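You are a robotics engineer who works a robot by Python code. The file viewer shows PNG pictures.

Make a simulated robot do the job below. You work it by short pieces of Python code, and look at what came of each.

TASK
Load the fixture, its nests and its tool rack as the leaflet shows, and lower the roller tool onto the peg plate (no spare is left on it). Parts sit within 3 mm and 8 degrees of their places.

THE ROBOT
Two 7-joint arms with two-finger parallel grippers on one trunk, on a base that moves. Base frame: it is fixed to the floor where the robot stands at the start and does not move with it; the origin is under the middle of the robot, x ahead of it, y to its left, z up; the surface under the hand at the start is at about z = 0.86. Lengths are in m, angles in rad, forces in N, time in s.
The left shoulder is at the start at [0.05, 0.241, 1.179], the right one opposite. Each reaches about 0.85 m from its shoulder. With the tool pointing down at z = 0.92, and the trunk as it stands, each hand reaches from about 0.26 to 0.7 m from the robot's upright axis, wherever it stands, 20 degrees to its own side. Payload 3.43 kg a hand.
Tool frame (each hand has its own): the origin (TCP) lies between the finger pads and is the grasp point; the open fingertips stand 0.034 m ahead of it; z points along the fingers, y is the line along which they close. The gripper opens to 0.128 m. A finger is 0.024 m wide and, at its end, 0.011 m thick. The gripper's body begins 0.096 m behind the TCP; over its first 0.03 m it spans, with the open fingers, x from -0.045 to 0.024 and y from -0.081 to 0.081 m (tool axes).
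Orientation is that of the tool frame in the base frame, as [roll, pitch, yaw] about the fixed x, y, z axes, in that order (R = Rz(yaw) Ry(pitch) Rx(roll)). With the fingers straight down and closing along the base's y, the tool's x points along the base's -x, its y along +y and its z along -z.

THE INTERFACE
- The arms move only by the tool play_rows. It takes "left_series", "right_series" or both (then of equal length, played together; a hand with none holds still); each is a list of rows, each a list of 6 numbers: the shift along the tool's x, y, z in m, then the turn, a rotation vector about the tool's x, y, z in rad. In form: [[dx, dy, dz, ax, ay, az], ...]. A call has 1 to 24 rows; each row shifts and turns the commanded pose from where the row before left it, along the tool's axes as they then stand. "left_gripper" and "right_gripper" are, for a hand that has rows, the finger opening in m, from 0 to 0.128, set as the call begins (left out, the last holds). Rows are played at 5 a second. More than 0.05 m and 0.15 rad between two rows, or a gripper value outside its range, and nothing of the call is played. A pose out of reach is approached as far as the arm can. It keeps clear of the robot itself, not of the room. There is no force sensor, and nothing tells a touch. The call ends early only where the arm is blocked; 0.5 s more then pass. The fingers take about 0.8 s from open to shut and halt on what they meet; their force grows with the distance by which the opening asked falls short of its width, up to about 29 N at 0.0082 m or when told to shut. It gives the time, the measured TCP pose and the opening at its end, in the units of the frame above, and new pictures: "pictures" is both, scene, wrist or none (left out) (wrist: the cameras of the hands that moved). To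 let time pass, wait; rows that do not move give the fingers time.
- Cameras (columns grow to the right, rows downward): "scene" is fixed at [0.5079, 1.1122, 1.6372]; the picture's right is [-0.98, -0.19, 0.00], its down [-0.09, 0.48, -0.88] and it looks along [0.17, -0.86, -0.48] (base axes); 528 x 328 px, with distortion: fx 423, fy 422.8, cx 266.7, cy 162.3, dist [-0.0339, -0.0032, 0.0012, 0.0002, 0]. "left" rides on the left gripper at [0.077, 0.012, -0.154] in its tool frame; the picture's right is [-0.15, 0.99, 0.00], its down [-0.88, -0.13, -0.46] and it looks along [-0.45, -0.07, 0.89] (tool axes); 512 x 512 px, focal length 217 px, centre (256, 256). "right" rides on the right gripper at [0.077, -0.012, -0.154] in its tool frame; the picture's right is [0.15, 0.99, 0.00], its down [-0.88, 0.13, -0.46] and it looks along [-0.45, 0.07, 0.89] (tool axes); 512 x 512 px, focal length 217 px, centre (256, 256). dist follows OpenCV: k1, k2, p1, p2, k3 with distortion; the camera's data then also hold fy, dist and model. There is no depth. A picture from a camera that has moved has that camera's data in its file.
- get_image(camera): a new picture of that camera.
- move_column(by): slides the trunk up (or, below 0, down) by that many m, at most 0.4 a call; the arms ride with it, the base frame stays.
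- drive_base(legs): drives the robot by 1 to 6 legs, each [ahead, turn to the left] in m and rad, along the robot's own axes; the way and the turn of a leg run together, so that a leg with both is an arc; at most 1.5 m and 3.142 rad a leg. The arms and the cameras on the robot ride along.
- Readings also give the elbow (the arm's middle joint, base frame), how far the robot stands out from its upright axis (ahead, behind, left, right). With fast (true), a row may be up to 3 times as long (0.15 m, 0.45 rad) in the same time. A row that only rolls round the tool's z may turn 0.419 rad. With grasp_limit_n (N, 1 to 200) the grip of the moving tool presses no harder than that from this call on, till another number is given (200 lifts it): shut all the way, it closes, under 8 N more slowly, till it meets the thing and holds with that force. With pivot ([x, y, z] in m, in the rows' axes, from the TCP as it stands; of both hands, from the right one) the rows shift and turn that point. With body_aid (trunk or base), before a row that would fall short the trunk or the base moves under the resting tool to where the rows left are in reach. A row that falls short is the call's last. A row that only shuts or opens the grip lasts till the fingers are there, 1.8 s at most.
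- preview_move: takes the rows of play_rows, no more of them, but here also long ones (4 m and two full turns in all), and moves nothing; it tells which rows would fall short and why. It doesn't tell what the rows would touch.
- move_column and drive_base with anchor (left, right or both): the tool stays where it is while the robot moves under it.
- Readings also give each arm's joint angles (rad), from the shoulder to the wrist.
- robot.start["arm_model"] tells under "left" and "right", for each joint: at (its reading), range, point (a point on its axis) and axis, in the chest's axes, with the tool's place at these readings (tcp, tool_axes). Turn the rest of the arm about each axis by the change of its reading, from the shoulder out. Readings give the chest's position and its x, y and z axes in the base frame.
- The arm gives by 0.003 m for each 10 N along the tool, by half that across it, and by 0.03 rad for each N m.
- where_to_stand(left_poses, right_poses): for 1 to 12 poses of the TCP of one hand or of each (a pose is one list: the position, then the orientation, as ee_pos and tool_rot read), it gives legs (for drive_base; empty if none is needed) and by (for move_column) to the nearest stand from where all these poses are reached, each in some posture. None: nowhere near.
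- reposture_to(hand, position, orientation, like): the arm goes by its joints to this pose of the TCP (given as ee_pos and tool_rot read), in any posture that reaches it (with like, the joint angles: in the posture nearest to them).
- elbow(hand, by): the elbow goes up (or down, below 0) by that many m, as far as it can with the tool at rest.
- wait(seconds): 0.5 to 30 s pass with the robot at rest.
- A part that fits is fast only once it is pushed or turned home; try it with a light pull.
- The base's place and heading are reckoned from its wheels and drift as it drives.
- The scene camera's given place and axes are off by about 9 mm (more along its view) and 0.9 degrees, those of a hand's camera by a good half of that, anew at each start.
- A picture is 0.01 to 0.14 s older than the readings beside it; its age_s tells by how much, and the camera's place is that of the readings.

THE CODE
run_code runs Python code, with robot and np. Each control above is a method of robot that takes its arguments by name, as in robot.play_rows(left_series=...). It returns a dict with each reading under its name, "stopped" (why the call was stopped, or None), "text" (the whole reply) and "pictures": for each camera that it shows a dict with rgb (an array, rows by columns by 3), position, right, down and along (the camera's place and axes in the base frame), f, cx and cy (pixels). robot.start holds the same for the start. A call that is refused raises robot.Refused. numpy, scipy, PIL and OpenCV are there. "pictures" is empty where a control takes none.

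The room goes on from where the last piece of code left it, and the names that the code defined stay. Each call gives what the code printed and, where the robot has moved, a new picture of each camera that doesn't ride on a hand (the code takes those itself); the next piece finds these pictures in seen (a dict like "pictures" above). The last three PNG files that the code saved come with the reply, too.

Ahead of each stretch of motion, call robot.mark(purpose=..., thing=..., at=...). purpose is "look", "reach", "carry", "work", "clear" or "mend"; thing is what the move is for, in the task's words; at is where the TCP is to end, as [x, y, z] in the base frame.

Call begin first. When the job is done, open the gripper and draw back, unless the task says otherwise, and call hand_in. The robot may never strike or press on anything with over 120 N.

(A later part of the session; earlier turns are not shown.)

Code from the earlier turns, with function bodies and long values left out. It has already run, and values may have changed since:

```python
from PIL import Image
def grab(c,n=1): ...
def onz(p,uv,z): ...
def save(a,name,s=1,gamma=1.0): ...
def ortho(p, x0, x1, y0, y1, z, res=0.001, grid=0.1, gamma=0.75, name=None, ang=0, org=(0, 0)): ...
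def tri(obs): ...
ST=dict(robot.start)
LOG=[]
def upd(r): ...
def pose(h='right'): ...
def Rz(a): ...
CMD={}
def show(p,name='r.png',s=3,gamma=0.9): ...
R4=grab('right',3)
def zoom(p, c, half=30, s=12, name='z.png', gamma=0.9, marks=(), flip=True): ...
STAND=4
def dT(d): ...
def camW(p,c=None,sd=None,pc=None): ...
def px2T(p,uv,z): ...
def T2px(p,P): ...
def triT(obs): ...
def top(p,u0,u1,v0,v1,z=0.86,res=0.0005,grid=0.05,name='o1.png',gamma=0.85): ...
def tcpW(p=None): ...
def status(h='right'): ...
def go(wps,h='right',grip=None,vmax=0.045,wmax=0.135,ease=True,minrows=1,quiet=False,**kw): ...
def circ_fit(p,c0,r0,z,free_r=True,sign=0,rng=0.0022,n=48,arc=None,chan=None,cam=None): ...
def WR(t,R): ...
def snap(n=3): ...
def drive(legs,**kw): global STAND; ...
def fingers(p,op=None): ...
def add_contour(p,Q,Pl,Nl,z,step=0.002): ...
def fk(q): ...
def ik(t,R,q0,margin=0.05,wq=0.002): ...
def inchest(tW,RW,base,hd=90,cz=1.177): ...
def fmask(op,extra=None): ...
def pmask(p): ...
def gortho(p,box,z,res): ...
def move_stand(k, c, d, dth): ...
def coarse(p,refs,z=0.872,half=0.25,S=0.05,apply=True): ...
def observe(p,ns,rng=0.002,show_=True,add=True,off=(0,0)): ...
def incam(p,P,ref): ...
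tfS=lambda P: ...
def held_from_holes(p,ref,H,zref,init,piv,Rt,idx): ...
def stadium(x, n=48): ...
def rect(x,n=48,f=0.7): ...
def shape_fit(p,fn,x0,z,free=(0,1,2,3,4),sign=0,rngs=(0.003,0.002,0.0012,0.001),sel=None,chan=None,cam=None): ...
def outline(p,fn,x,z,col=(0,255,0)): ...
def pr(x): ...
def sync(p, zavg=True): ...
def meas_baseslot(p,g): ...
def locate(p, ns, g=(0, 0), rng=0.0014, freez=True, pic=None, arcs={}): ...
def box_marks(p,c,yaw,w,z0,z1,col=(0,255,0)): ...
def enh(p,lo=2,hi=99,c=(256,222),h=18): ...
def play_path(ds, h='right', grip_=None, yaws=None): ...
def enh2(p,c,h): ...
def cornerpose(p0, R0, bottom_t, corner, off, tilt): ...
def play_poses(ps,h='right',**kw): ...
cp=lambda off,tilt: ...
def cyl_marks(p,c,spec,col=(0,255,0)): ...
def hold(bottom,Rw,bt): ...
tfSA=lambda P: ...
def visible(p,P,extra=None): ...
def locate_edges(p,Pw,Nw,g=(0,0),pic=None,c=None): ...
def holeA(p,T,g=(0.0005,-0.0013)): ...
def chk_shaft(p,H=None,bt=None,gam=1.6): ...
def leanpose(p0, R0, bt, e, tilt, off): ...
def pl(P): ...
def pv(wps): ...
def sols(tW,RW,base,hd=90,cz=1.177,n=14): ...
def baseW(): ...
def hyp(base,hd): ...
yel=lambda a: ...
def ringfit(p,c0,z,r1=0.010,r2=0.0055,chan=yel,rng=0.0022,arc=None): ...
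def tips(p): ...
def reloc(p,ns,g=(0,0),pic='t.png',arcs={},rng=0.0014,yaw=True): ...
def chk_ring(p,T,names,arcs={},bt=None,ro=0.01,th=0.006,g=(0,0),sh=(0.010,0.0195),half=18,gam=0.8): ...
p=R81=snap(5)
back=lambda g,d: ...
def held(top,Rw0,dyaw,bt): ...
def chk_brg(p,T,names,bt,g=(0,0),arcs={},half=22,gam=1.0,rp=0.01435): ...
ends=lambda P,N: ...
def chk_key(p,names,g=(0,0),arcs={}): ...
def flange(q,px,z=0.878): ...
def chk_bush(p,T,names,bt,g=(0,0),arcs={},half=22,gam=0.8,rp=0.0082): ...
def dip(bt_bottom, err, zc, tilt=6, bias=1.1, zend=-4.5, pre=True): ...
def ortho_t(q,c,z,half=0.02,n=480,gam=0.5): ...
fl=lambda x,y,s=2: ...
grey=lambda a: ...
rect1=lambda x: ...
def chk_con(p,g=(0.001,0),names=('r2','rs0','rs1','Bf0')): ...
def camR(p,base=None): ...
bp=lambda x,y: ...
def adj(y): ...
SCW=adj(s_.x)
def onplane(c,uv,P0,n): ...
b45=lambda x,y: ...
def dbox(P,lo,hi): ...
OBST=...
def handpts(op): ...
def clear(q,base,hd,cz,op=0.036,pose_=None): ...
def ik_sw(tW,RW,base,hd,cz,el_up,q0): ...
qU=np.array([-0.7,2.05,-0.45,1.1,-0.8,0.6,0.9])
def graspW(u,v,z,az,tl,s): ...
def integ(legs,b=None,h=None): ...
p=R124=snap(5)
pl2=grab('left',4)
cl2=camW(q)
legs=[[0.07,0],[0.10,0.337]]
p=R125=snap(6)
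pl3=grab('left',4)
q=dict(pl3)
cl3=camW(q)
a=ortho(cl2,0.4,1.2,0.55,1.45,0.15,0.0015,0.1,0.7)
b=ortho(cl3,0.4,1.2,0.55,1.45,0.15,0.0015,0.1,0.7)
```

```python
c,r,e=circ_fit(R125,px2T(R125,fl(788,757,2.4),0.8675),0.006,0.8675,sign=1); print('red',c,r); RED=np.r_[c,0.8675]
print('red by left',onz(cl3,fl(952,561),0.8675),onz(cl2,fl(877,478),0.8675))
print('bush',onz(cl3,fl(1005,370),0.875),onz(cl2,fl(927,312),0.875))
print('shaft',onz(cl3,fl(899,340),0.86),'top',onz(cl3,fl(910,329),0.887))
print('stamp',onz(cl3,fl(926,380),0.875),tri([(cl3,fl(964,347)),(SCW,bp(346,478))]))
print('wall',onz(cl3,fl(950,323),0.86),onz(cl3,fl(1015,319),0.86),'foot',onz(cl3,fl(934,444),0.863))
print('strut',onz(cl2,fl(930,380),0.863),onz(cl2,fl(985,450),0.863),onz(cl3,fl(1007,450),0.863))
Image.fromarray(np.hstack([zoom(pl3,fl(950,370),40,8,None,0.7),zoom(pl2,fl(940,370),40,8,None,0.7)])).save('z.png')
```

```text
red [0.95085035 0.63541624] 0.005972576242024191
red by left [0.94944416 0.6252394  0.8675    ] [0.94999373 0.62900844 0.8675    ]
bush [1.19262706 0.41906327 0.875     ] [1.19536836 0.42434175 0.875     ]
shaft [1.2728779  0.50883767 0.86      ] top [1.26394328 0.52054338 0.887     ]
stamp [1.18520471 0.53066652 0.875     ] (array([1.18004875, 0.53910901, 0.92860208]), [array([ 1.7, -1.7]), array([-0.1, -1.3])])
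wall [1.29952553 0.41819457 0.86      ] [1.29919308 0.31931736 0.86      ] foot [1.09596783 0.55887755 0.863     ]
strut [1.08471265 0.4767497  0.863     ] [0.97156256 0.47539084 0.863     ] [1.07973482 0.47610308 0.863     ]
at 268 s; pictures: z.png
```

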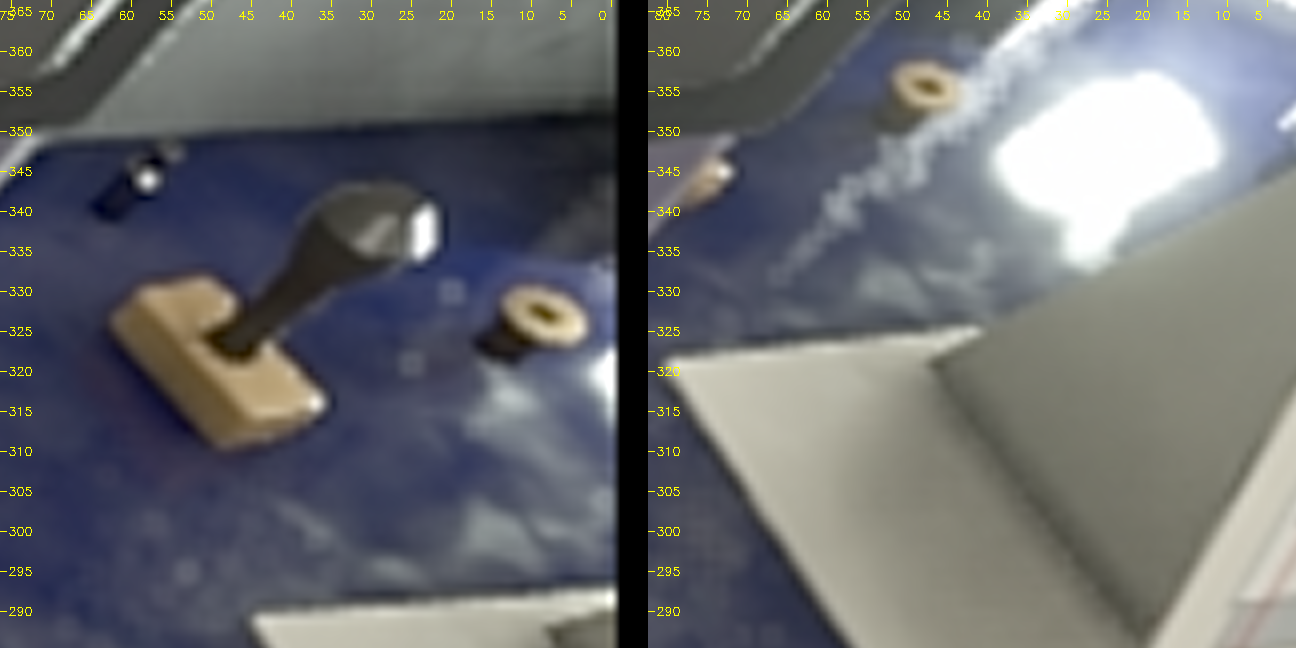

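```python
LA=np.array([0.905,0.0,0.858]); Lup=np.array([1.051-0.905,0,1.123-0.858]); LL=np.linalg.norm(Lup); Lup/=LL; Lno=np.array([-Lup[2],0,Lup[0]])
sn=np.array([0.26,0,0.04]); sn/=np.linalg.norm(sn)
OBST.update({'strut':lambda P:np.maximum(np.maximum(dbox(P,[0.92,0.24,0.86],[1.09,0.487,1.11]),(P-[1.088,0,0.863])@sn),(P-LA)@Lno),
 'wall':lambda P:dbox(P,[1.295,-1,0.8],[1.5,0.66,2.2]),'post':lambda P:dbox(P,[1.283,0.63,0.8],[1.33,0.68,2.2]),'lamp':lambda P:dbox(P,[1.24,0.15,0.86],[1.3,0.34,2.2]),
 'stamp':lambda P:np.minimum(dbox(P,[1.17,0.526,0.86],[1.2,0.556,0.94]),dbox(P,[1.155,0.512,0.86],[1.215,0.57,0.876]))})
for nm,(u,v,z),op,azs,tls,s in (('bush3',(1.192,0.432,0.868),0.034,(-85,-70,-55,-40),(15,22,30),0.008),('shaft2',(1.267,0.523,0.867),0.024,(-40,-30,-20),(25,30,35),0.006)):
  for base,hd in (((0.48,0.965),25),((0.48,0.965),40),((0.48,0.965),55)):
   for cz in (1.177,1.225):
    best=[]
    for az in azs:
      for tl in tls:
       for eu in (85,120):
        t,R=graspW(u,v,z,az,tl,s); q,e=ik_sw(t,R,base,hd,cz,eu,qU)
        if e<0.002 and q[3]>0.5:
            res,el=clear(q,base,hd,cz,op); sc=lambda k:res[k][0]+(0.02 if res[k][1]=='fing' else 0); k=min(res,key=sc); best.append((round(sc(k),3),az,tl,eu,k,res[k],res['leaf'],q.round(2).tolist(),el.round(2).tolist()))
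    best.sort(reverse=True); print(nm,base,hd,cz)
    for b_ in best[:2]: print('   ',b_)
```

```text
bush3 (0.48, 0.965) 25 1.177
    (0.001, -55, 22, 85, 'leaf', (0.001, 'fore'), (0.001, 'fore'), [-1.05, 2.27, -0.32, 0.86, -0.39, 0.73, 0.72], [0.89, 0.62, 1.26])
    (-0.003, -70, 30, 85, 'leaf', (-0.003, 'fore'), (-0.003, 'fore'), [-1.07, 2.32, -0.23, 0.93, -0.8, 0.74, 1.33], [0.9, 0.64, 1.26])
bush3 (0.48, 0.965) 25 1.225
    (-0.024, -40, 30, 85, 'leaf', (-0.024, 'fore'), (-0.024, 'fore'), [-1.03, 2.24, -0.35, 1.11, -0.57, 0.31, 0.66], [0.89, 0.61, 1.31])
bush3 (0.48, 0.965) 40 1.177
    (0.025, -85, 30, 120, 'stamp', (0.025, 'body'), (0.032, 'fore'), [-1.07, 2.21, -0.79, 0.89, -0.15, 0.75, 1.22], [0.96, 0.72, 1.25])
    (0.021, -85, 30, 85, 'leaf', (0.021, 'fore'), (0.021, 'fore'), [-0.86, 2.06, -0.56, 0.88, -0.73, 0.84, 1.46], [0.94, 0.67, 1.25])
bush3 (0.48, 0.965) 40 1.225
    (0.024, -85, 30, 85, 'leaf', (0.024, 'fore'), (0.024, 'fore'), [-1.07, 1.99, -0.34, 0.82, -0.8, 0.81, 1.51], [0.94, 0.67, 1.27])
    (0.019, -70, 15, 85, 'leaf', (0.019, 'fore'), (0.019, 'fore'), [-1.07, 1.87, -0.35, 0.61, -0.36, 0.91, 0.81], [0.93, 0.64, 1.25])
bush3 (0.48, 0.965) 55 1.177
    (0.024, -85, 30, 120, 'stamp', (0.024, 'body'), (0.045, 'fore'), [-0.78, 1.94, -1.3, 0.9, 0.11, 0.7, 0.99], [0.99, 0.75, 1.24])
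    (0.024, -85, 30, 85, 'stamp', (0.024, 'body'), (0.029, 'fore'), [-0.01, 1.89, -1.47, 0.9, -0.72, 0.78, 1.36], [0.95, 0.7, 1.25])
bush3 (0.48, 0.965) 55 1.225
    (0.024, -85, 30, 120, 'stamp', (0.024, 'body'), (0.046, 'fore'), [-1.02, 1.85, -1.05, 0.82, 0.08, 0.66, 1.04], [0.99, 0.75, 1.25])
    (0.024, -85, 30, 85, 'stamp', (0.024, 'body'), (0.032, 'fore'), [-0.03, 1.77, -1.45, 0.82, -0.75, 0.74, 1.4], [0.96, 0.69, 1.27])
shaft2 (0.48, 0.965) 25 1.177
    (0.012, -30, 35, 120, 'leaf', (0.012, 'fore'), (0.012, 'fore'), [-1.07, 2.49, -0.4, 1.1, -0.22, 0.27, 0.43], [0.91, 0.68, 1.28])
    (0.008, -30, 35, 85, 'leaf', (0.008, 'fore'), (0.008, 'fore'), [-1.05, 2.41, -0.28, 1.09, -0.62, 0.31, 0.71], [0.9, 0.66, 1.27])
shaft2 (0.48, 0.965) 25 1.225
shaft2 (0.48, 0.965) 40 1.177
    (0.022, -20, 30, 120, 'leaf', (0.022, 'fore'), (0.022, 'fore'), [-1.04, 2.32, -0.96, 1.14, 1.12, 0.52, -0.83], [0.96, 0.74, 1.27])
    (0.022, -30, 35, 120, 'stamp', (0.002, 'fing'), (0.033, 'fore'), [-1.05, 2.4, -0.93, 1.26, 1.25, 0.34, -0.78], [0.96, 0.77, 1.28])
shaft2 (0.48, 0.965) 40 1.225
    (0.022, -30, 35, 120, 'stamp', (0.002, 'fing'), (0.028, 'fore'), [-1.07, 2.26, -0.73, 1.2, 1.09, 0.19, -0.76], [0.96, 0.73, 1.3])
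    (0.02, -20, 30, 120, 'leaf', (0.02, 'fore'), (0.02, 'fore'), [-1.07, 2.2, -0.76, 1.09, 0.94, 0.39, -0.79], [0.96, 0.72, 1.29])
shaft2 (0.48, 0.965) 55 1.177
    (0.026, -20, 30, 120, 'wall', (0.006, 'fing'), (0.027, 'fore'), [-0.67, 2.03, -1.4, 1.14, 1.19, 0.57, -1.0], [0.99, 0.77, 1.27])
    (0.022, -30, 35, 120, 'stamp', (0.002, 'fing'), (0.033, 'wrist'), [-0.74, 2.1, -1.32, 1.28, 1.4, 0.39, -1.03], [0.99, 0.79, 1.28])
shaft2 (0.48, 0.965) 55 1.225
    (0.026, -20, 30, 120, 'wall', (0.006, 'fing'), (0.028, 'fore'), [-0.83, 1.93, -1.23, 1.08, 1.27, 0.52, -1.06], [0.99, 0.76, 1.28])
    (0.022, -30, 35, 120, 'stamp', (0.002, 'fing'), (0.033, 'wrist'), [-0.89, 2.01, -1.16, 1.22, 1.54, 0.35, -1.15], [1.0, 0.78, 1.29])
at 268 s; pictures: none, as the robot has not moved
```

```python
base=(0.476,0.967); hd=50; cz=1.176
qn=np.array(ST['right_joint angles'])
def minclear(q,base,hd,op=0.034):
    res,el=clear(q,base,hd,cz,op); k=min(res,key=lambda k:res[k][0]); return k,res[k],res['leaf'][0],el.round(2)
for az,tl in ((-80,28),(-75,25),(-85,30)):
  for eu in (90,115):
    print('az',az,'tl',tl,'eu',eu)
    tg,R=graspW(1.192,0.432,0.868,az,tl,0.008); qq=qU
    for off in ([-0.04,0.17,0.17],[-0.02,0.08,0.12],[-0.005,0.025,0.05],[0,0,0]):
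        qq,e=ik_sw(tg+off,R,base,hd,cz,eu,qq); print('   ',off,qq.round(2),round(e,4),minclear(qq,base,hd))
r=robot.preview_move(right_series=[[0,0,-0.01,0,0,0]]); print({k:v for k,v in r.items() if k not in('pictures',)}.keys()); print(r['text'])
```

```text
az -80 tl 28 eu 90
    [-0.04, 0.17, 0.17] [-0.04  2.49 -0.97  1.52 -0.93  1.04  1.66] 0.0013 ('post', (0.056, 'body'), 0.067, array([0.86, 0.74, 1.41]))
    [-0.02, 0.08, 0.12] [-0.27  2.36 -1.2   1.31 -0.56  0.8   1.31] 0.0 ('leaf', (0.025, 'body'), 0.025, array([0.91, 0.75, 1.37]))
    [-0.005, 0.025, 0.05] [-0.31  2.1  -1.21  1.07 -0.56  0.75  1.24] 0.0 ('strut', (0.033, 'body'), 0.056, array([0.94, 0.71, 1.31]))
    [0, 0, 0] [-0.39  1.93 -1.16  0.91 -0.55  0.73  1.21] 0.0 ('leaf', (0.022, 'fore'), 0.022, array([0.95, 0.69, 1.26]))
az -80 tl 28 eu 115
    [-0.04, 0.17, 0.17] [-0.06  2.49 -0.97  1.51 -0.91  1.04  1.65] 0.003 ('post', (0.055, 'body'), 0.068, array([0.86, 0.74, 1.41]))
    [-0.02, 0.08, 0.12] [-0.6   2.44 -1.32  1.31  0.05  0.73  0.94] 0.0 ('leaf', (0.025, 'body'), 0.025, array([0.94, 0.81, 1.36]))
    [-0.005, 0.025, 0.05] [-0.7   2.17 -1.26  1.07  0.07  0.7   0.91] 0.0 ('strut', (0.033, 'body'), 0.056, array([0.97, 0.76, 1.29]))
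    [0, 0, 0] [-0.83  2.01 -1.14  0.91  0.06  0.68  0.92] 0.0 ('stamp', (0.027, 'body'), 0.032, array([0.97, 0.73, 1.25]))
az -75 tl 25 eu 90
    [-0.04, 0.17, 0.17] [ 0.02  2.49 -1.    1.53 -0.9   1.02  1.53] 0.0015 ('post', (0.059, 'body'), 0.06, array([0.85, 0.72, 1.41]))
    [-0.02, 0.08, 0.12] [-0.23  2.36 -1.25  1.3  -0.46  0.78  1.13] 0.0 ('leaf', (0.02, 'body'), 0.02, array([0.91, 0.74, 1.38]))
    [-0.005, 0.025, 0.05] [-0.26  2.1  -1.27  1.06 -0.45  0.74  1.05] 0.0 ('strut', (0.031, 'body'), 0.054, array([0.93, 0.7 , 1.31]))
    [0, 0, 0] [-0.31  1.93 -1.24  0.9  -0.44  0.72  1.01] 0.0 ('leaf', (0.017, 'fore'), 0.017, array([0.94, 0.69, 1.26]))
az -75 tl 25 eu 115
    [-0.04, 0.17, 0.17] [ 0.    2.49 -1.    1.52 -0.88  1.01  1.52] 0.0033 ('post', (0.057, 'body'), 0.06, array([0.85, 0.73, 1.41]))
    [-0.02, 0.08, 0.12] [-0.57  2.42 -1.37  1.3   0.16  0.74  0.74] 0.0 ('leaf', (0.02, 'body'), 0.02, array([0.94, 0.8 , 1.36]))
    [-0.005, 0.025, 0.05] [-0.65  2.16 -1.32  1.06  0.18  0.71  0.71] 0.0 ('strut', (0.031, 'body'), 0.054, array([0.96, 0.75, 1.3 ]))
    [0, 0, 0] [-0.77  1.99 -1.21  0.9   0.18  0.7   0.72] 0.0 ('strut', (0.018, 'body'), 0.024, array([0.97, 0.73, 1.25]))
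az -85 tl 30 eu 90
    [-0.04, 0.17, 0.17] [-0.11  2.49 -0.94  1.49 -0.91  1.07  1.75] 0.0011 ('post', (0.053, 'body'), 0.073, array([0.87, 0.75, 1.41]))
    [-0.02, 0.08, 0.12] [-0.3   2.34 -1.16  1.28 -0.62  0.85  1.44] 0.0 ('leaf', (0.031, 'body'), 0.031, array([0.92, 0.75, 1.37]))
    [-0.005, 0.025, 0.05] [-0.37  2.09 -1.15  1.04 -0.62  0.8   1.38] 0.0 ('wall', (0.031, 'body'), 0.059, array([0.94, 0.71, 1.3 ]))
    [0, 0, 0] [-0.48  1.92 -1.07  0.88 -0.62  0.78  1.35] 0.0 ('stamp', (0.024, 'body'), 0.028, array([0.95, 0.7 , 1.25]))
az -85 tl 30 eu 115
    [-0.04, 0.17, 0.17] [-0.13  2.49 -0.94  1.48 -0.89  1.07  1.74] 0.0027 ('post', (0.051, 'body'), 0.074, array([0.87, 0.75, 1.41]))
    [-0.02, 0.08, 0.12] [-0.63  2.43 -1.29  1.28 -0.03  0.77  1.1 ] 0.0 ('leaf', (0.031, 'body'), 0.031, array([0.95, 0.81, 1.35]))
    [-0.005, 0.025, 0.05] [-0.74  2.17 -1.22  1.04 -0.02  0.73  1.08] 0.0 ('wall', (0.031, 'body'), 0.059, array([0.97, 0.77, 1.29]))
    [0, 0, 0] [-0.89  2.01 -1.08  0.88 -0.03  0.72  1.09] 0.0 ('stamp', (0.024, 'body'), 0.039, array([0.98, 0.74, 1.24]))
dict_keys(['stopped', 'text', 'every row is in reach'])
every row is in reach
at 268 s; pictures: scene
```

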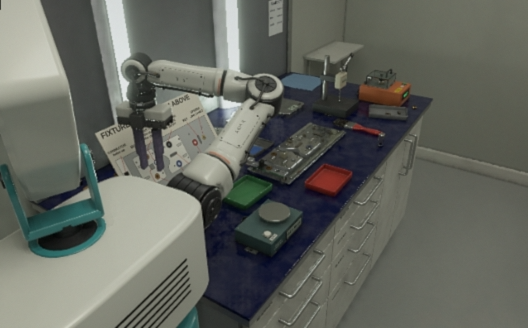

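```python
for hd in (50,60):
 for az,tl in ((-85,25),):
  for eu in (130,150,170):
    print('hd',hd,'az',az,'tl',tl,'eu',eu)
    tg,R=graspW(1.192,0.432,0.868,az,tl,0.008); qq=np.array([-0.8,2.0,-1.5,1.0,0.4,0.8,0.7])
    for off in ([-0.03,0.20,0.14],[-0.005,0.07,0.10],[0,0,0]):
        qq,e=ik_sw(tg+off,R,base,hd,cz,eu,qq); print('   ',off,qq.round(2),round(e,4),minclear(qq,base,hd))
```

```text
hd 50 az -85 tl 25 eu 130
    [-0.03, 0.2, 0.14] [-0.27  2.49 -0.94  1.45 -0.68  0.99  1.65] 0.0033 ('post', (0.04, 'body'), 0.083, array([0.89, 0.78, 1.4 ]))
    [-0.005, 0.07, 0.1] [-0.85  2.34 -1.37  1.1   0.41  0.9   0.82] 0.0 ('post', (0.028, 'body'), 0.045, array([0.97, 0.81, 1.31]))
    [0, 0, 0] [-1.07  1.99 -1.14  0.77  0.38  0.85  0.85] 0.0001 ('wall', (0.025, 'body'), 0.034, array([0.98, 0.74, 1.22]))
hd 50 az -85 tl 25 eu 150
    [-0.03, 0.2, 0.14] [-0.28  2.49 -0.94  1.44 -0.66  0.99  1.63] 0.0047 ('post', (0.039, 'body'), 0.083, array([0.9 , 0.78, 1.4 ]))
    [-0.005, 0.07, 0.1] [-1.07  2.36 -1.48  1.1   0.78  0.99  0.65] 0.0001 ('post', (0.028, 'body'), 0.045, array([0.99, 0.84, 1.27]))
    [0, 0, 0] [-1.07  2.   -1.16  0.78  0.41  0.84  0.84] 0.0015 ('wall', (0.026, 'body'), 0.034, array([0.98, 0.74, 1.22]))
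hd 50 az -85 tl 25 eu 170
    [-0.03, 0.2, 0.14] [-0.29  2.49 -0.95  1.43 -0.64  0.99  1.62] 0.0062 ('post', (0.037, 'body'), 0.083, array([0.9 , 0.78, 1.4 ]))
    [-0.005, 0.07, 0.1] [-1.07  2.36 -1.48  1.1   0.78  0.99  0.65] 0.0006 ('post', (0.028, 'body'), 0.045, array([0.99, 0.84, 1.27]))
    [0, 0, 0] [-1.07  2.   -1.17  0.8   0.43  0.84  0.82] 0.0027 ('wall', (0.027, 'body'), 0.034, array([0.98, 0.74, 1.22]))
hd 60 az -85 tl 25 eu 130
    [-0.03, 0.2, 0.14] [-0.26  2.49 -1.34  1.45 -0.37  0.87  1.38] 0.0069 ('post', (0.037, 'body'), 0.083, array([0.92, 0.84, 1.4 ]))
    [-0.005, 0.07, 0.1] [-0.61  2.15 -1.68  1.07  0.44  0.89  0.74] 0.0 ('post', (0.028, 'body'), 0.045, array([0.99, 0.83, 1.3 ]))
    [0, 0, 0] [-0.58  1.76 -1.68  0.67  0.43  0.88  0.78] 0.0 ('wall', (0.025, 'body'), 0.036, array([0.99, 0.75, 1.21]))
hd 60 az -85 tl 25 eu 150
    [-0.03, 0.2, 0.14] [-1.07  2.49 -1.68  1.39  0.91  1.13  0.57] 0.0165 ('post', (0.032, 'body'), 0.077, array([0.99, 0.96, 1.29]))
    [-0.005, 0.07, 0.1] [-0.93  2.13 -1.71  1.07  0.84  1.    0.56] 0.0 ('post', (0.028, 'body'), 0.045, array([1.  , 0.85, 1.27]))
    [0, 0, 0] [-1.07  1.76 -1.47  0.68  0.75  0.93  0.68] 0.0002 ('wall', (0.025, 'body'), 0.039, array([0.99, 0.77, 1.19]))
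hd 60 az -85 tl 25 eu 170
    [-0.03, 0.2, 0.14] [-1.07  2.49 -1.68  1.39  0.91  1.13  0.56] 0.0165 ('post', (0.033, 'body'), 0.077, array([0.99, 0.96, 1.29]))
    [-0.005, 0.07, 0.1] [-1.07  2.12 -1.72  1.07  1.    1.06  0.51] 0.0004 ('post', (0.028, 'body'), 0.045, array([1.01, 0.86, 1.25]))
    [0, 0, 0] [-1.07  1.76 -1.47  0.68  0.76  0.93  0.67] 0.0012 ('wall', (0.026, 'body'), 0.038, array([0.99, 0.77, 1.19]))
at 268 s; pictures: none, as the robot has not moved
```

```python
drive([[-0.012,np.radians(47)]])
base,hd=baseW(); qn=np.array(ST['right_joint angles'])
tg,RG3=graspW(1.192,0.432,0.868,-85,28,0.008)
tp=tg+[-0.05,0.19,0.125]; qq,e=ik_sw(tp,RG3,base,hd,cz,100,qU); print(qq.round(2),e)
for s_ in np.linspace(0,1,6):
    q=qn+(qq-qn)*s_; t=Rz(np.radians(hd))@fk(q)[0]+[*base,cz]; print(t.round(3),minclear(q,base,hd))
p=R126=snap(4); show(p,'a.png',2,0.75)
```

```text
t=271.2 uvz [1.0095 0.9495 1.1097] yaw,pitch,side [ 1.551e+02 -1.100e-01 -4.400e-01] open 0.0343 q [ 0.13  1.92  0.21  1.96 -1.12  1.74  1.75] elbow [0.92 0.67 1.29] base [0.473 0.969] 50.3
[-0.21  2.49 -0.96  1.57 -0.83  0.93  1.78] 0.0012764161296520272
[1.009 0.954 1.11 ] ('leaf', (0.177, 'upper'), 0.177, array([0.92, 0.67, 1.29]))
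[1.03  0.934 1.059] ('leaf', (0.205, 'upper'), 0.205, array([0.91, 0.68, 1.31]))
[1.056 0.89  1.015] ('post', (0.205, 'cam'), 0.234, array([0.91, 0.7 , 1.34]))
[1.086 0.822 0.988] ('post', (0.145, 'cam'), 0.206, array([0.9 , 0.72, 1.36]))
[1.116 0.734 0.989] ('post', (0.103, 'cam'), 0.144, array([0.89, 0.74, 1.39]))
[1.142 0.635 1.028] ('post', (0.062, 'body'), 0.074, array([0.88, 0.77, 1.4 ]))
at 271 s; pictures: scene, a.png
```

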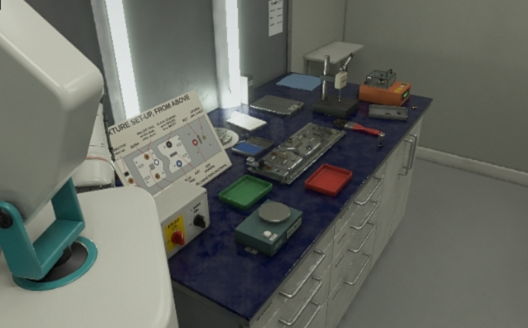

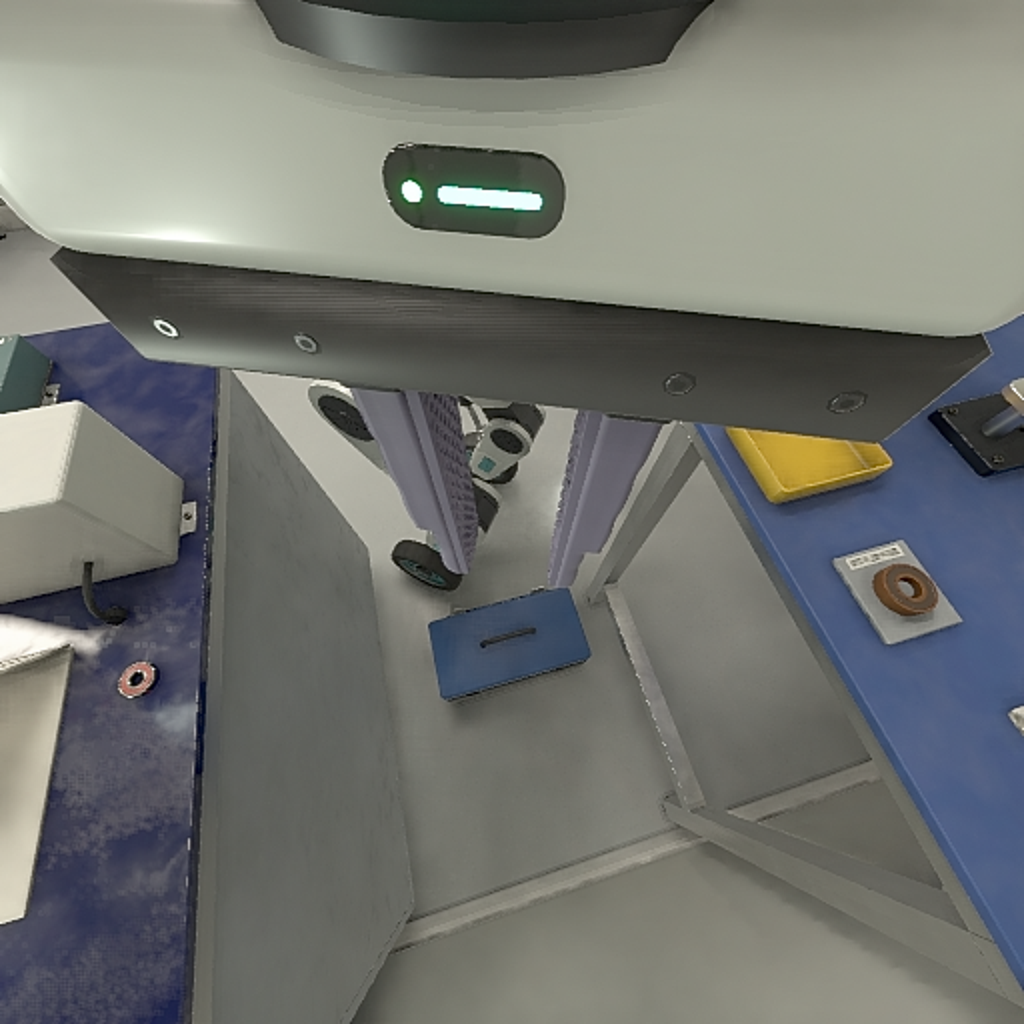

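```python
p=R126
c,r,e=circ_fit(p,px2T(p,fl(138,679),0.8675),0.006,0.8675,sign=1); print('red',c,r,RED)
e1=px2T(p,fl(216,400),0.86); e2=px2T(p,fl(190,1000),0.86); print(e1,e2,np.degrees(np.arctan2(*(e2-e1)[[1,0]])))
f1=px2T(R125,fl(720,665,2.4),0.86); f2=px2T(R125,fl(1215,912,2.4),0.86); print(f1,f2,np.degrees(np.arctan2(*(f2-f1)[[1,0]])))
print('foot',px2T(p,fl(24,917),0.863),px2T(p,fl(70,647),0.865))
coarse(p,[R125,R124],z=0.862,apply=False)
```

```text
red [0.95138227 0.63212142] 0.005746982927823047 [0.95085035 0.63541624 0.8675    ]
[0.63972746 0.68592666 0.86      ] [1.17107606 0.68030476 0.86      ] -0.6061922322854947
[0.87801648 0.68475963 0.86      ] [1.24068018 0.66972849 0.86      ] -2.373349983399126
foot [1.09476673 0.56920536 0.863     ] [0.90590364 0.57103481 0.865     ]
coarse shift mm [35.7 -4.3] deg 0.0 score 0.37
at 271 s; pictures: none, as the robot has not moved
```

```python
move_stand(STAND,RED,[-0.0005,0.003],0)
base,hd=baseW()
tp=tg+[-0.045,0.19,0.11]; qq,e=ik_sw(tp,RG3,base,hd,cz,100,qU); print(qq.round(2),e,minclear(qq,base,hd))
P_=WR(tp,RG3); x=pl(P_)
r=upd(robot.reposture_to(hand='right',position=x[:3],orientation=x[3:],like=[float(v) for v in qq])); CMD['right']=P_; status(); print(r['stopped'],dT(pose()[0]-P_[0]))
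def nowclear(op=None):
    base,hd=baseW(); res,el=clear(np.array(ST['right_joint angles']),base,hd,ST['chest position'][2],ST['right_opening'] if op is None else op); print('clear',{k:v for k,v in res.items() if v[0]<0.08},'elbow',el.round(2))
nowclear()
p=R127=snap(6); show(p,'a.png',2.4,0.75); top(p,1.0,1.35,0.15,0.72,0.862,0.0005,0.05,'o1.png',0.7);
```

```text
[-0.3   2.49 -0.98  1.56 -0.74  0.86  1.74] 0.000951383301489622 ('post', (0.058, 'body'), 0.075, array([0.9 , 0.79, 1.4 ]))
t=273.8 uvz [1.1468 0.636  1.0129] yaw,pitch,side [ 94.87 -28.02  -0.18] open 0.0343 q [-0.31  2.5  -0.98  1.57 -0.73  0.85  1.74] elbow [0.9  0.79 1.4 ] base [0.473 0.972] 50.4
None [ 0.00100179  0.00065168 -0.00075388]
clear {'wall': (0.071, 'body'), 'post': (0.058, 'body'), 'stamp': (0.078, 'fing')} elbow [0.9  0.79 1.4 ]
at 274 s; pictures: scene, a.png, o1.png
```

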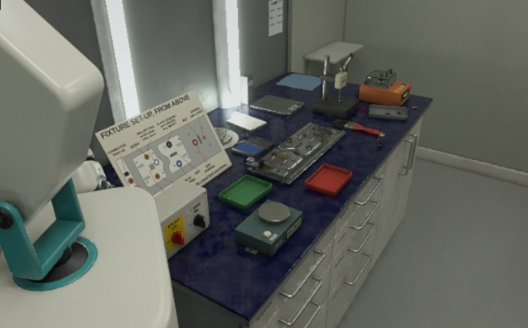

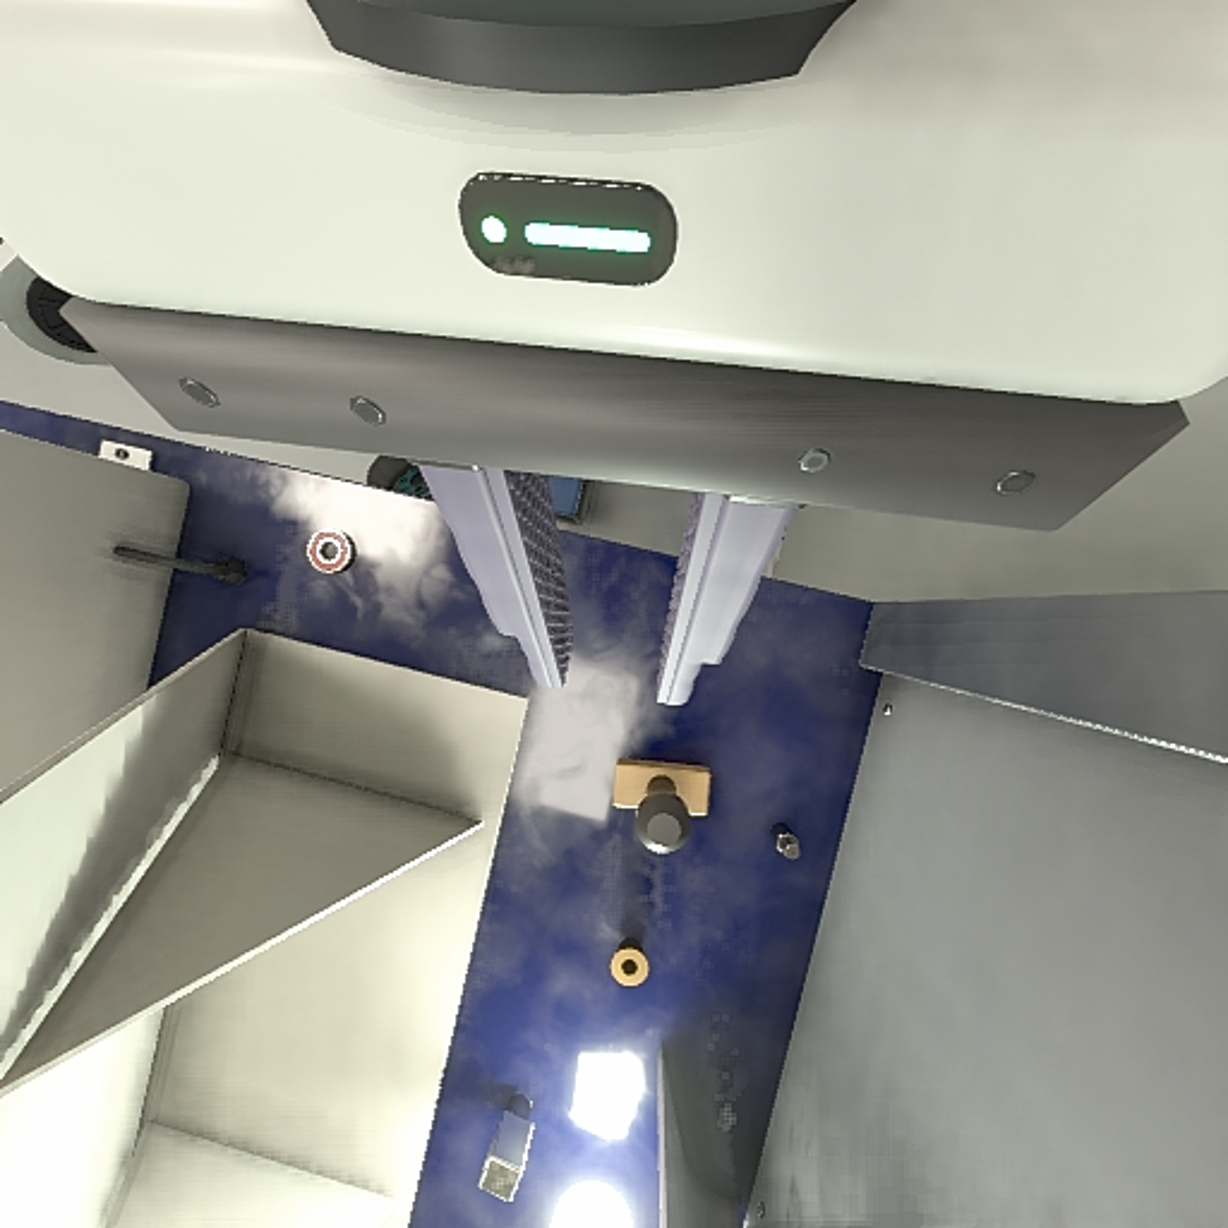

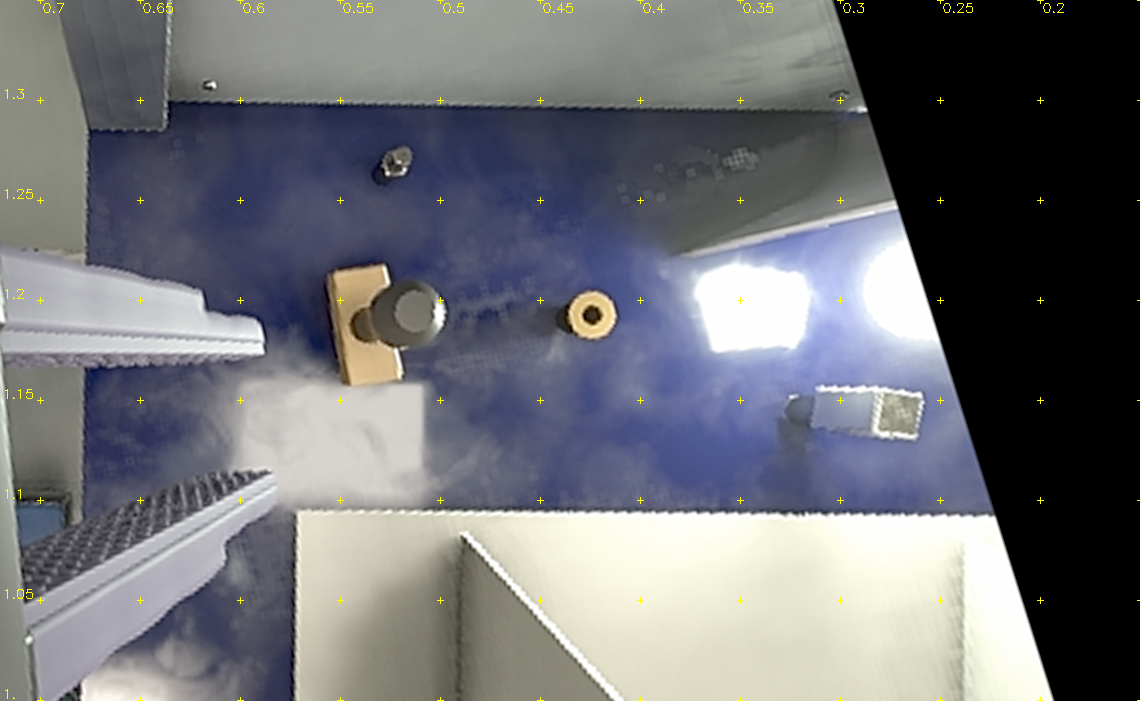

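```python
p=R127; f24=lambda x,y:fl(x,y,2.4); c=camW(p); print(c['position'])
x=flange(p,f24(629,966),0.875); print('bush',x)
print('shaft',px2T(p,f24(780,833),0.86),px2T(p,f24(792,850),0.887))
for z in (0.925,0.93,0.935): print('stamp top',px2T(p,f24(662,830),z).round(4))
print('stamp neck',px2T(p,f24(660,787),0.875).round(4))
print('gauge base',px2T(p,f24(518,1104),0.86).round(4))
for z in (0.9,0.905,0.91,0.915): print('gauge top',px2T(p,f24(500,1178),z).round(4))
print('gusset',px2T(p,f24(484,824),0.863).round(3),px2T(p,f24(222,757),0.863).round(3),[onplane(c,f24(*q),np.array([0,0.489,0]),np.array([0,1.,0])).round(3) for q in ((250,950),(0,1088))])
print('leaf edge',[onplane(c,f24(*q),np.array([0,0.574,0]),np.array([0,1.,0])).round(3) for q in ((245,630),(120,712),(0,797))])
print('wall',px2T(p,f24(880,675),0.86).round(3),px2T(p,f24(745,1220),0.86).round(3),'post',px2T(p,f24(860,665),0.86).round(3),px2T(p,f24(872,603),0.86).round(3))
Image.fromarray(np.hstack([zoom(p,f24(508,1145),32,8,None,0.8),zoom(p,f24(786,840),16,16,None,0.7)[:520,:520]])).save('z.png')
```

```text
[1.15651957 0.64294354 1.18264835]
bush (array([249.06537494, 108.18741539]), array([1.19124916, 0.4328797 ]), np.float64(0.011109878152661627), np.float64(0.004712779558830582))
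shaft [1.26298636 0.52760174 0.86      ] [1.26251643 0.52962165 0.887     ]
stamp top [1.1859 0.5381 0.925 ]
stamp top [1.1853 0.5401 0.93  ]
stamp top [1.1847 0.5422 0.935 ]
stamp neck [1.1849 0.5423 0.875 ]
gauge base [1.1434 0.3195 0.86  ]
gauge top [1.1442 0.3162 0.9   ]
gauge top [1.1445 0.322  0.905 ]
gauge top [1.1447 0.3278 0.91  ]
gauge top [1.1449 0.3336 0.915 ]
gusset [1.084 0.489 0.863] [0.906 0.489 0.863] [array([1.041, 0.489, 1.002]), array([1.023, 0.489, 1.063])]
leaf edge [array([0.907, 0.574, 0.868]), array([0.998, 0.574, 1.028]), array([1.031, 0.574, 1.082])]
wall [1.299 0.635 0.86 ] [1.295 0.29  0.86 ] post [1.286 0.638 0.86 ] [1.285 0.676 0.86 ]
at 274 s; pictures: z.png
```

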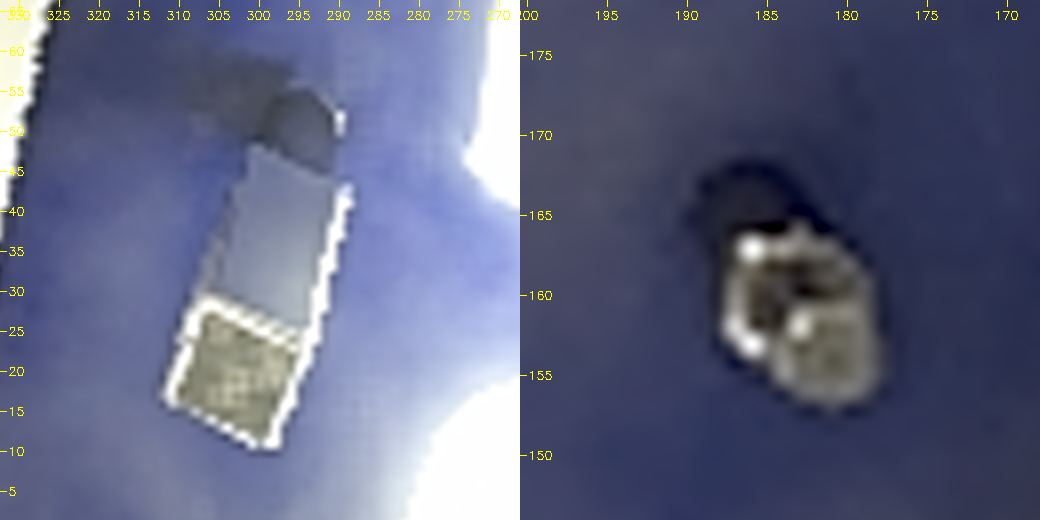

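```python
Lup=np.array([1.054-0.903,0,1.124-0.858]); LA=np.array([0.903,0,0.858]); LL=np.linalg.norm(Lup); Lup/=LL; Lno=np.array([-Lup[2],0,Lup[0]])
sn=np.array([0.2,0,0.061]); sn/=np.linalg.norm(sn)
OBST.update({'strut':lambda P:np.maximum(np.maximum(np.minimum(dbox(P,[0.9,0.485,0.86],[1.09,0.492,1.11]),dbox(P,[0.9,0.235,0.86],[1.09,0.243,1.11])),(P-[1.086,0,0.863])@sn),(P-LA)@Lno),
 'leaf':lambda P:dbox(np.stack([(P-LA)@Lup,P[:,1],(P-LA)@Lno],1),[0,0.155,-0.003],[LL,0.576,0.001]),
 'wall':lambda P:dbox(P,[1.296,-1,0.8],[1.5,0.66,2.2]),'post':lambda P:dbox(P,[1.284,0.636,0.8],[1.33,0.678,2.2]),
 'stamp':lambda P:np.minimum(dbox(P,[1.172,0.529,0.86],[1.198,0.555,0.937]),dbox(P,[1.155,0.52,0.86],[1.218,0.558,0.876]))})
tg,RG3=graspW(1.1912,0.4329,0.8675,-85,28,0.004)
base,hd=baseW(); qq=np.array(ST['right_joint angles'])
offs=[[-0.015,0.12,0.10],[-0.004,0.055,0.08],[-0.001,0.016,0.03],[0,0,0]]
for off in offs:
    for eu in (75,100):
        q,e=ik_sw(tg+off,RG3,base,hd,cz,eu,qq); print(off,eu,q.round(2),minclear(q,base,hd))
wp=[WR(tg+o,RG3) for o in offs]; print(pv(wp))
go(wp[:2],vmax=0.035); nowclear()
```

```text
[-0.015, 0.12, 0.1] 75 [-0.15  2.26 -1.04  1.3  -0.9   0.95  1.64] ('stamp', (0.031, 'fing'), 0.038, array([0.91, 0.73, 1.36]))
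[-0.015, 0.12, 0.1] 100 [-0.49  2.38 -1.14  1.3  -0.37  0.8   1.36] ('stamp', (0.031, 'fing'), 0.038, array([0.93, 0.79, 1.36]))
[-0.004, 0.055, 0.08] 75 [-0.11  2.1  -1.13  1.06 -0.86  0.95  1.46] ('wall', (0.031, 'body'), 0.046, array([0.92, 0.7 , 1.32]))
[-0.004, 0.055, 0.08] 100 [-0.48  2.19 -1.21  1.06 -0.33  0.83  1.22] ('wall', (0.031, 'body'), 0.046, array([0.95, 0.75, 1.32]))
[-0.001, 0.016, 0.03] 75 [-0.11  1.93 -1.17  0.88 -0.85  0.91  1.39] ('wall', (0.028, 'body'), 0.039, array([0.93, 0.68, 1.27]))
[-0.001, 0.016, 0.03] 100 [-0.55  2.   -1.17  0.88 -0.32  0.81  1.18] ('wall', (0.028, 'body'), 0.049, array([0.96, 0.72, 1.27]))
[0, 0, 0] 75 [-0.14  1.83 -1.16  0.77 -0.84  0.9   1.35] ('leaf', (0.013, 'fore'), 0.013, array([0.94, 0.68, 1.24]))
[0, 0, 0] 100 [-0.64  1.9  -1.08  0.77 -0.32  0.81  1.16] ('leaf', (0.025, 'fore'), 0.025, array([0.96, 0.71, 1.24]))
OK
t=275.6 uvz [1.1876 0.4959 0.9806] yaw,pitch,side [ 9.476e+01 -2.796e+01 -8.000e-02] open 0.0343 q [-0.17  2.12 -1.12  1.07 -0.8   0.93  1.45] elbow [0.92 0.7  1.32] base [0.473 0.972] 50.4
  rows 6 err mm [ 1.2 -1.3 -2.6] deg [ 0.05 -0.08 -0.24]
clear {'leaf': (0.049, 'body'), 'strut': (0.074, 'body'), 'wall': (0.029, 'body'), 'post': (0.034, 'body'), 'stamp': (0.031, 'fing')} elbow [0.92 0.71 1.32]
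at 276 s; pictures: scene
```

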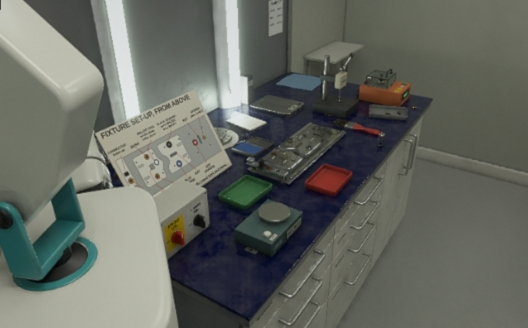

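```python
p=R128=snap(6); show(p,'a.png',2.4,0.75)
x=flange(p,T2px(p,[1.1912,0.4329,0.875]),0.875); print('bush',x)
qq=np.array(ST['right_joint angles'])
def swivel(q):
    pts=fk(q)[2]; s,e,w=pts[1],pts[3],pts[5]; ax=(w-s)/np.linalg.norm(w-s); n=(e-s)-ax*((e-s)@ax); up=np.array([0,0,1.])-ax*ax[2]; up/=np.linalg.norm(up); return np.degrees(np.arctan2(n@up,n@np.cross(ax,up)))
print(swivel(qq))
for az,tl in ((-85,28),(-90,28),(-90,32),(-95,30),(-88,35)):
    t,R=graspW(1.1912,0.4329,0.8675,az,tl,0.004); q,e=ik_sw(t,R,base,hd,cz,78,qq); res,el=clear(q,base,hd,cz,0.034); print(az,tl,q.round(2),{k:v for k,v in res.items() if v[0]<0.05})
```

```text
bush (array([257.80800449, 203.35054493]), array([1.19068905, 0.43198721]), np.float64(0.01126969442965534), np.float64(0.004540833692845363))
77.86442502733857
-85 28 [-0.21  1.84 -1.14  0.77 -0.78  0.88  1.33] {'leaf': (0.015, 'fore'), 'strut': (0.046, 'body'), 'wall': (0.027, 'body'), 'stamp': (0.03, 'body')}
-90 28 [-0.33  1.8  -1.02  0.67 -0.77  0.96  1.38] {'leaf': (0.017, 'fore'), 'wall': (0.024, 'body'), 'stamp': (0.03, 'body')}
-90 32 [-0.36  1.83 -0.99  0.76 -0.88  0.92  1.5 ] {'leaf': (0.023, 'fore'), 'wall': (0.024, 'body'), 'stamp': (0.023, 'body')}
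-95 30 [-0.55  1.77 -0.8   0.6  -0.8   1.03  1.47] {'leaf': (0.022, 'fore'), 'wall': (0.014, 'body'), 'stamp': (0.027, 'body')}
-88 35 [-0.34  1.86 -1.01  0.85 -0.99  0.87  1.59] {'leaf': (0.026, 'fore'), 'strut': (0.047, 'body'), 'wall': (0.026, 'body'), 'stamp': (0.018, 'body')}
at 276 s; pictures: a.png
```

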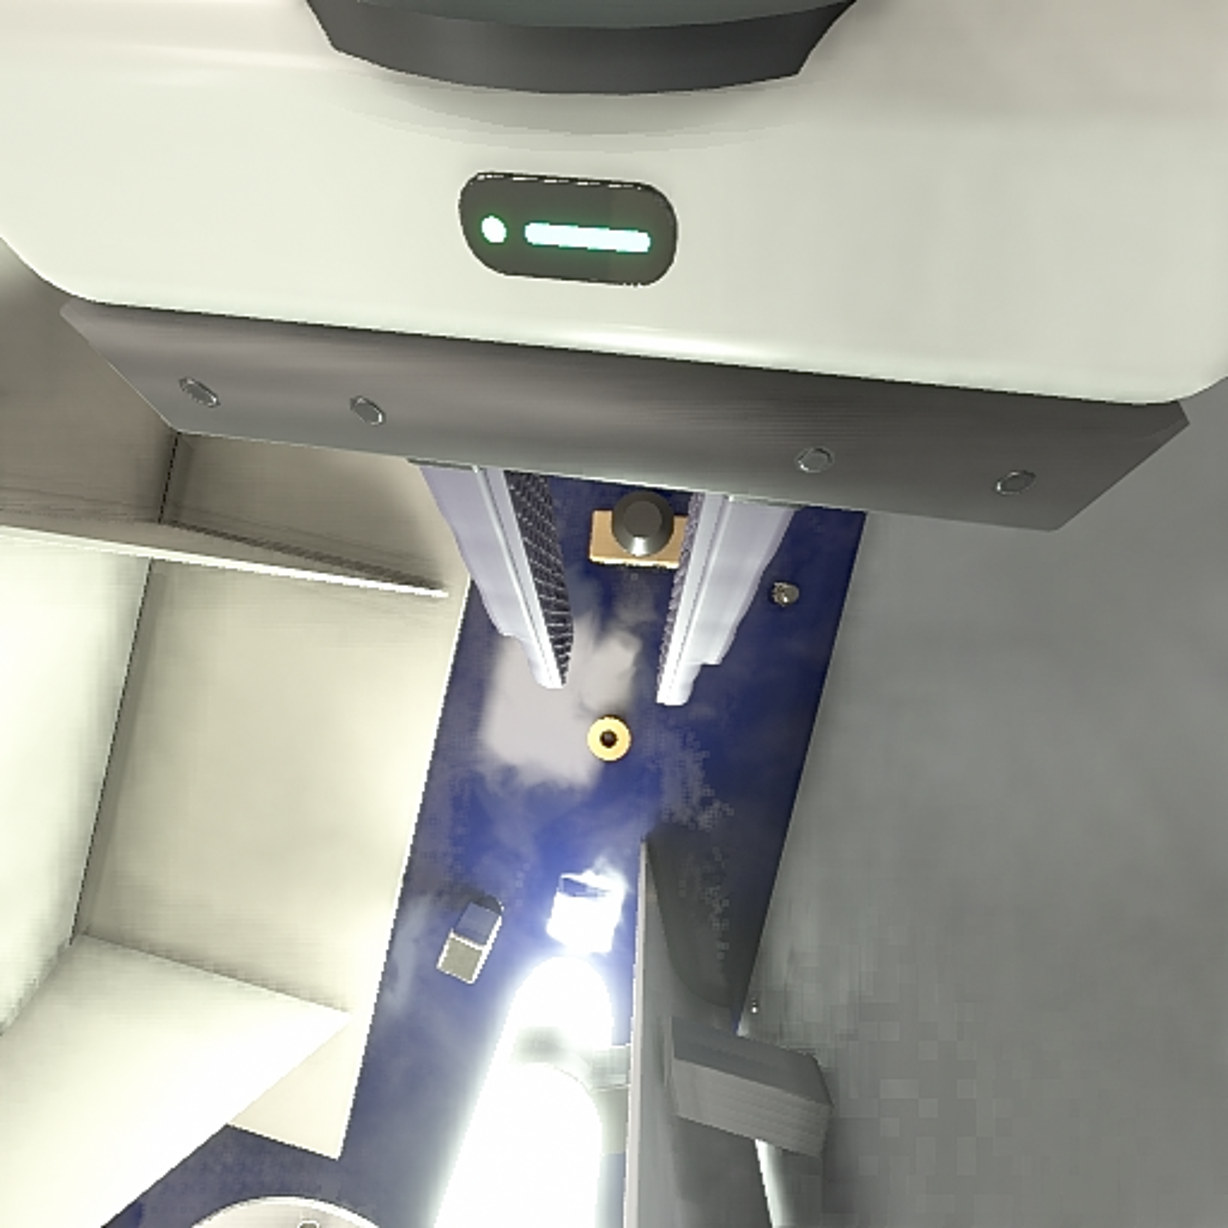

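```python
for nm,a,b in (('panel end',(660,1040),(645,840)),('tube end',(590,1182),(558,957)),('patch',(608,1092),(585,912)),('stamp',(662,830),(644,520)),('gauge top',(500,1178),(462,958)),('shaft',(792,850),(788,596))):
    print(nm,triT([(R127,f24(*a)),(R128,f24(*b))]))
print(camW(R128)['position'])
Image.fromarray(np.hstack([zoom(R127,f24(640,1100),70,4,None,2.0),zoom(R128,f24(620,1030),100,3,None,2.5)[:564]])).save('z.png')
```

```text
panel end (array([1.22362298, 0.37131878, 0.84435021]), [array([ 0.1, -0. ]), array([-0.1,  0. ])])
tube end (array([1.19144253, 0.3321513 , 0.90362881]), [array([ 1. , -0.3]), array([-1.1,  0.3])])
patch (array([1.1998262 , 0.3091731 , 0.82426731]), [array([ 0.8, -0.2]), array([-0.9,  0.2])])
stamp (array([1.18561148, 0.54029869, 0.93015563]), [array([-0.3,  0. ]), array([ 0.3, -0. ])])
gauge top (array([1.14405196, 0.31535851, 0.89938168]), [array([ 0.1, -0.1]), array([-0.2,  0.1])])
shaft (array([1.26446131, 0.52646378, 0.87906681]), [array([0.7, 0.1]), array([-0.8,  0. ])])
[1.19709175 0.5039764  1.15055004]
at 276 s; pictures: z.png
```

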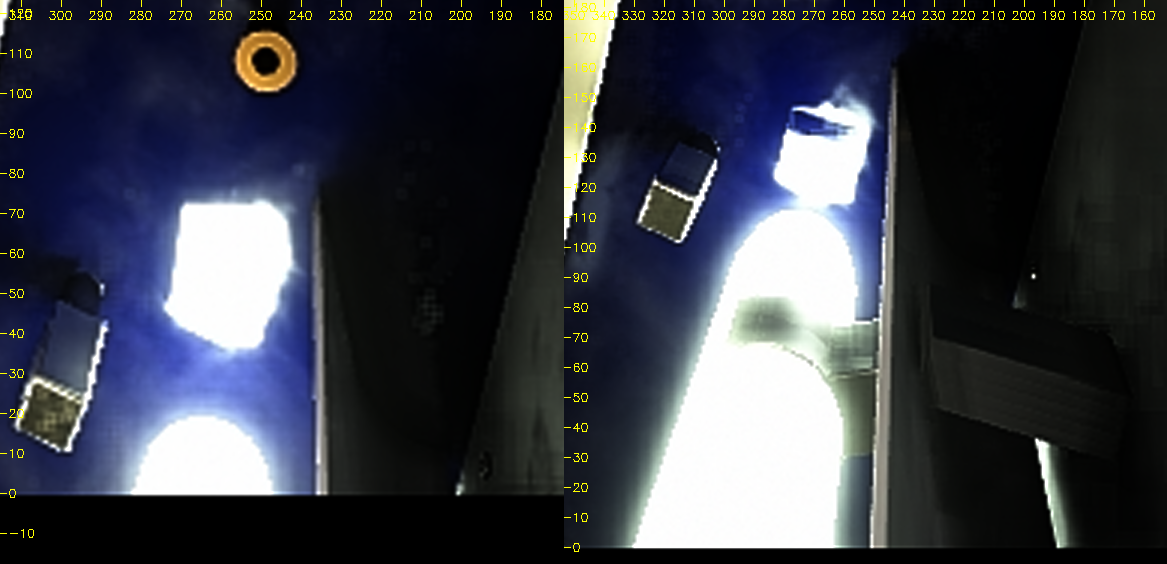

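```python
def dcyl(P,c,r,z0,z1):
    a=np.linalg.norm(P[:,:2]-c,axis=1)-r; b=np.maximum(z0-P[:,2],P[:,2]-z1); return np.hypot(np.maximum(a,0),np.maximum(b,0))+np.minimum(np.maximum(a,b),0)
OBST['lamp']=lambda P:np.minimum(dbox(P,[1.22,0.24,0.86],[1.3,0.375,2.2]),dcyl(P,np.array([1.195,0.311]),0.024,0.898,2.2))
sync(R128)
tg,RG3=graspW(1.1907,0.4320,0.8675,-89,31,0.004)
go([WR(tg+[0,0.012,0.028],RG3)],vmax=0.025); nowclear()
p=R129=snap(6); x=flange(p,T2px(p,[1.1907,0.432,0.875]),0.875); t,R=tcpW(p); print('bush',x,'low edge',(t+R@[-0.012,0,0.034]).round(4))
zoom(p,x[0],36,10,'z.png',1.0,marks=fingers(p)+cyl_marks(p,x[1],[(0.011,0.875)],(255,0,0))); show(p,'a.png',2,0.8)
```

```text
t=276.9 uvz [1.1902 0.4572 0.9308] yaw,pitch,side [ 91.14 -30.88   0.13] open 0.0343 q [-0.28  1.94 -1.07  0.88 -0.84  0.92  1.49] elbow [0.94 0.69 1.27] base [0.473 0.972] 50.4
  rows 5 err mm [-0.3  2.  -0. ] deg [0.12 0.13 0.14]
clear {'leaf': (0.046, 'fore'), 'strut': (0.06, 'body'), 'wall': (0.024, 'body'), 'post': (0.054, 'wrist'), 'lamp': (0.061, 'fing'), 'stamp': (0.042, 'fing')} elbow [0.94 0.7  1.26]
bush (array([254.07846776, 231.10449183]), array([1.19099255, 0.43095082]), np.float64(0.011158381807639181), np.float64(0.004770940053738268)) low edge [1.1908 0.4485 0.8947]
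at 277 s; pictures: scene, z.png, a.png
```

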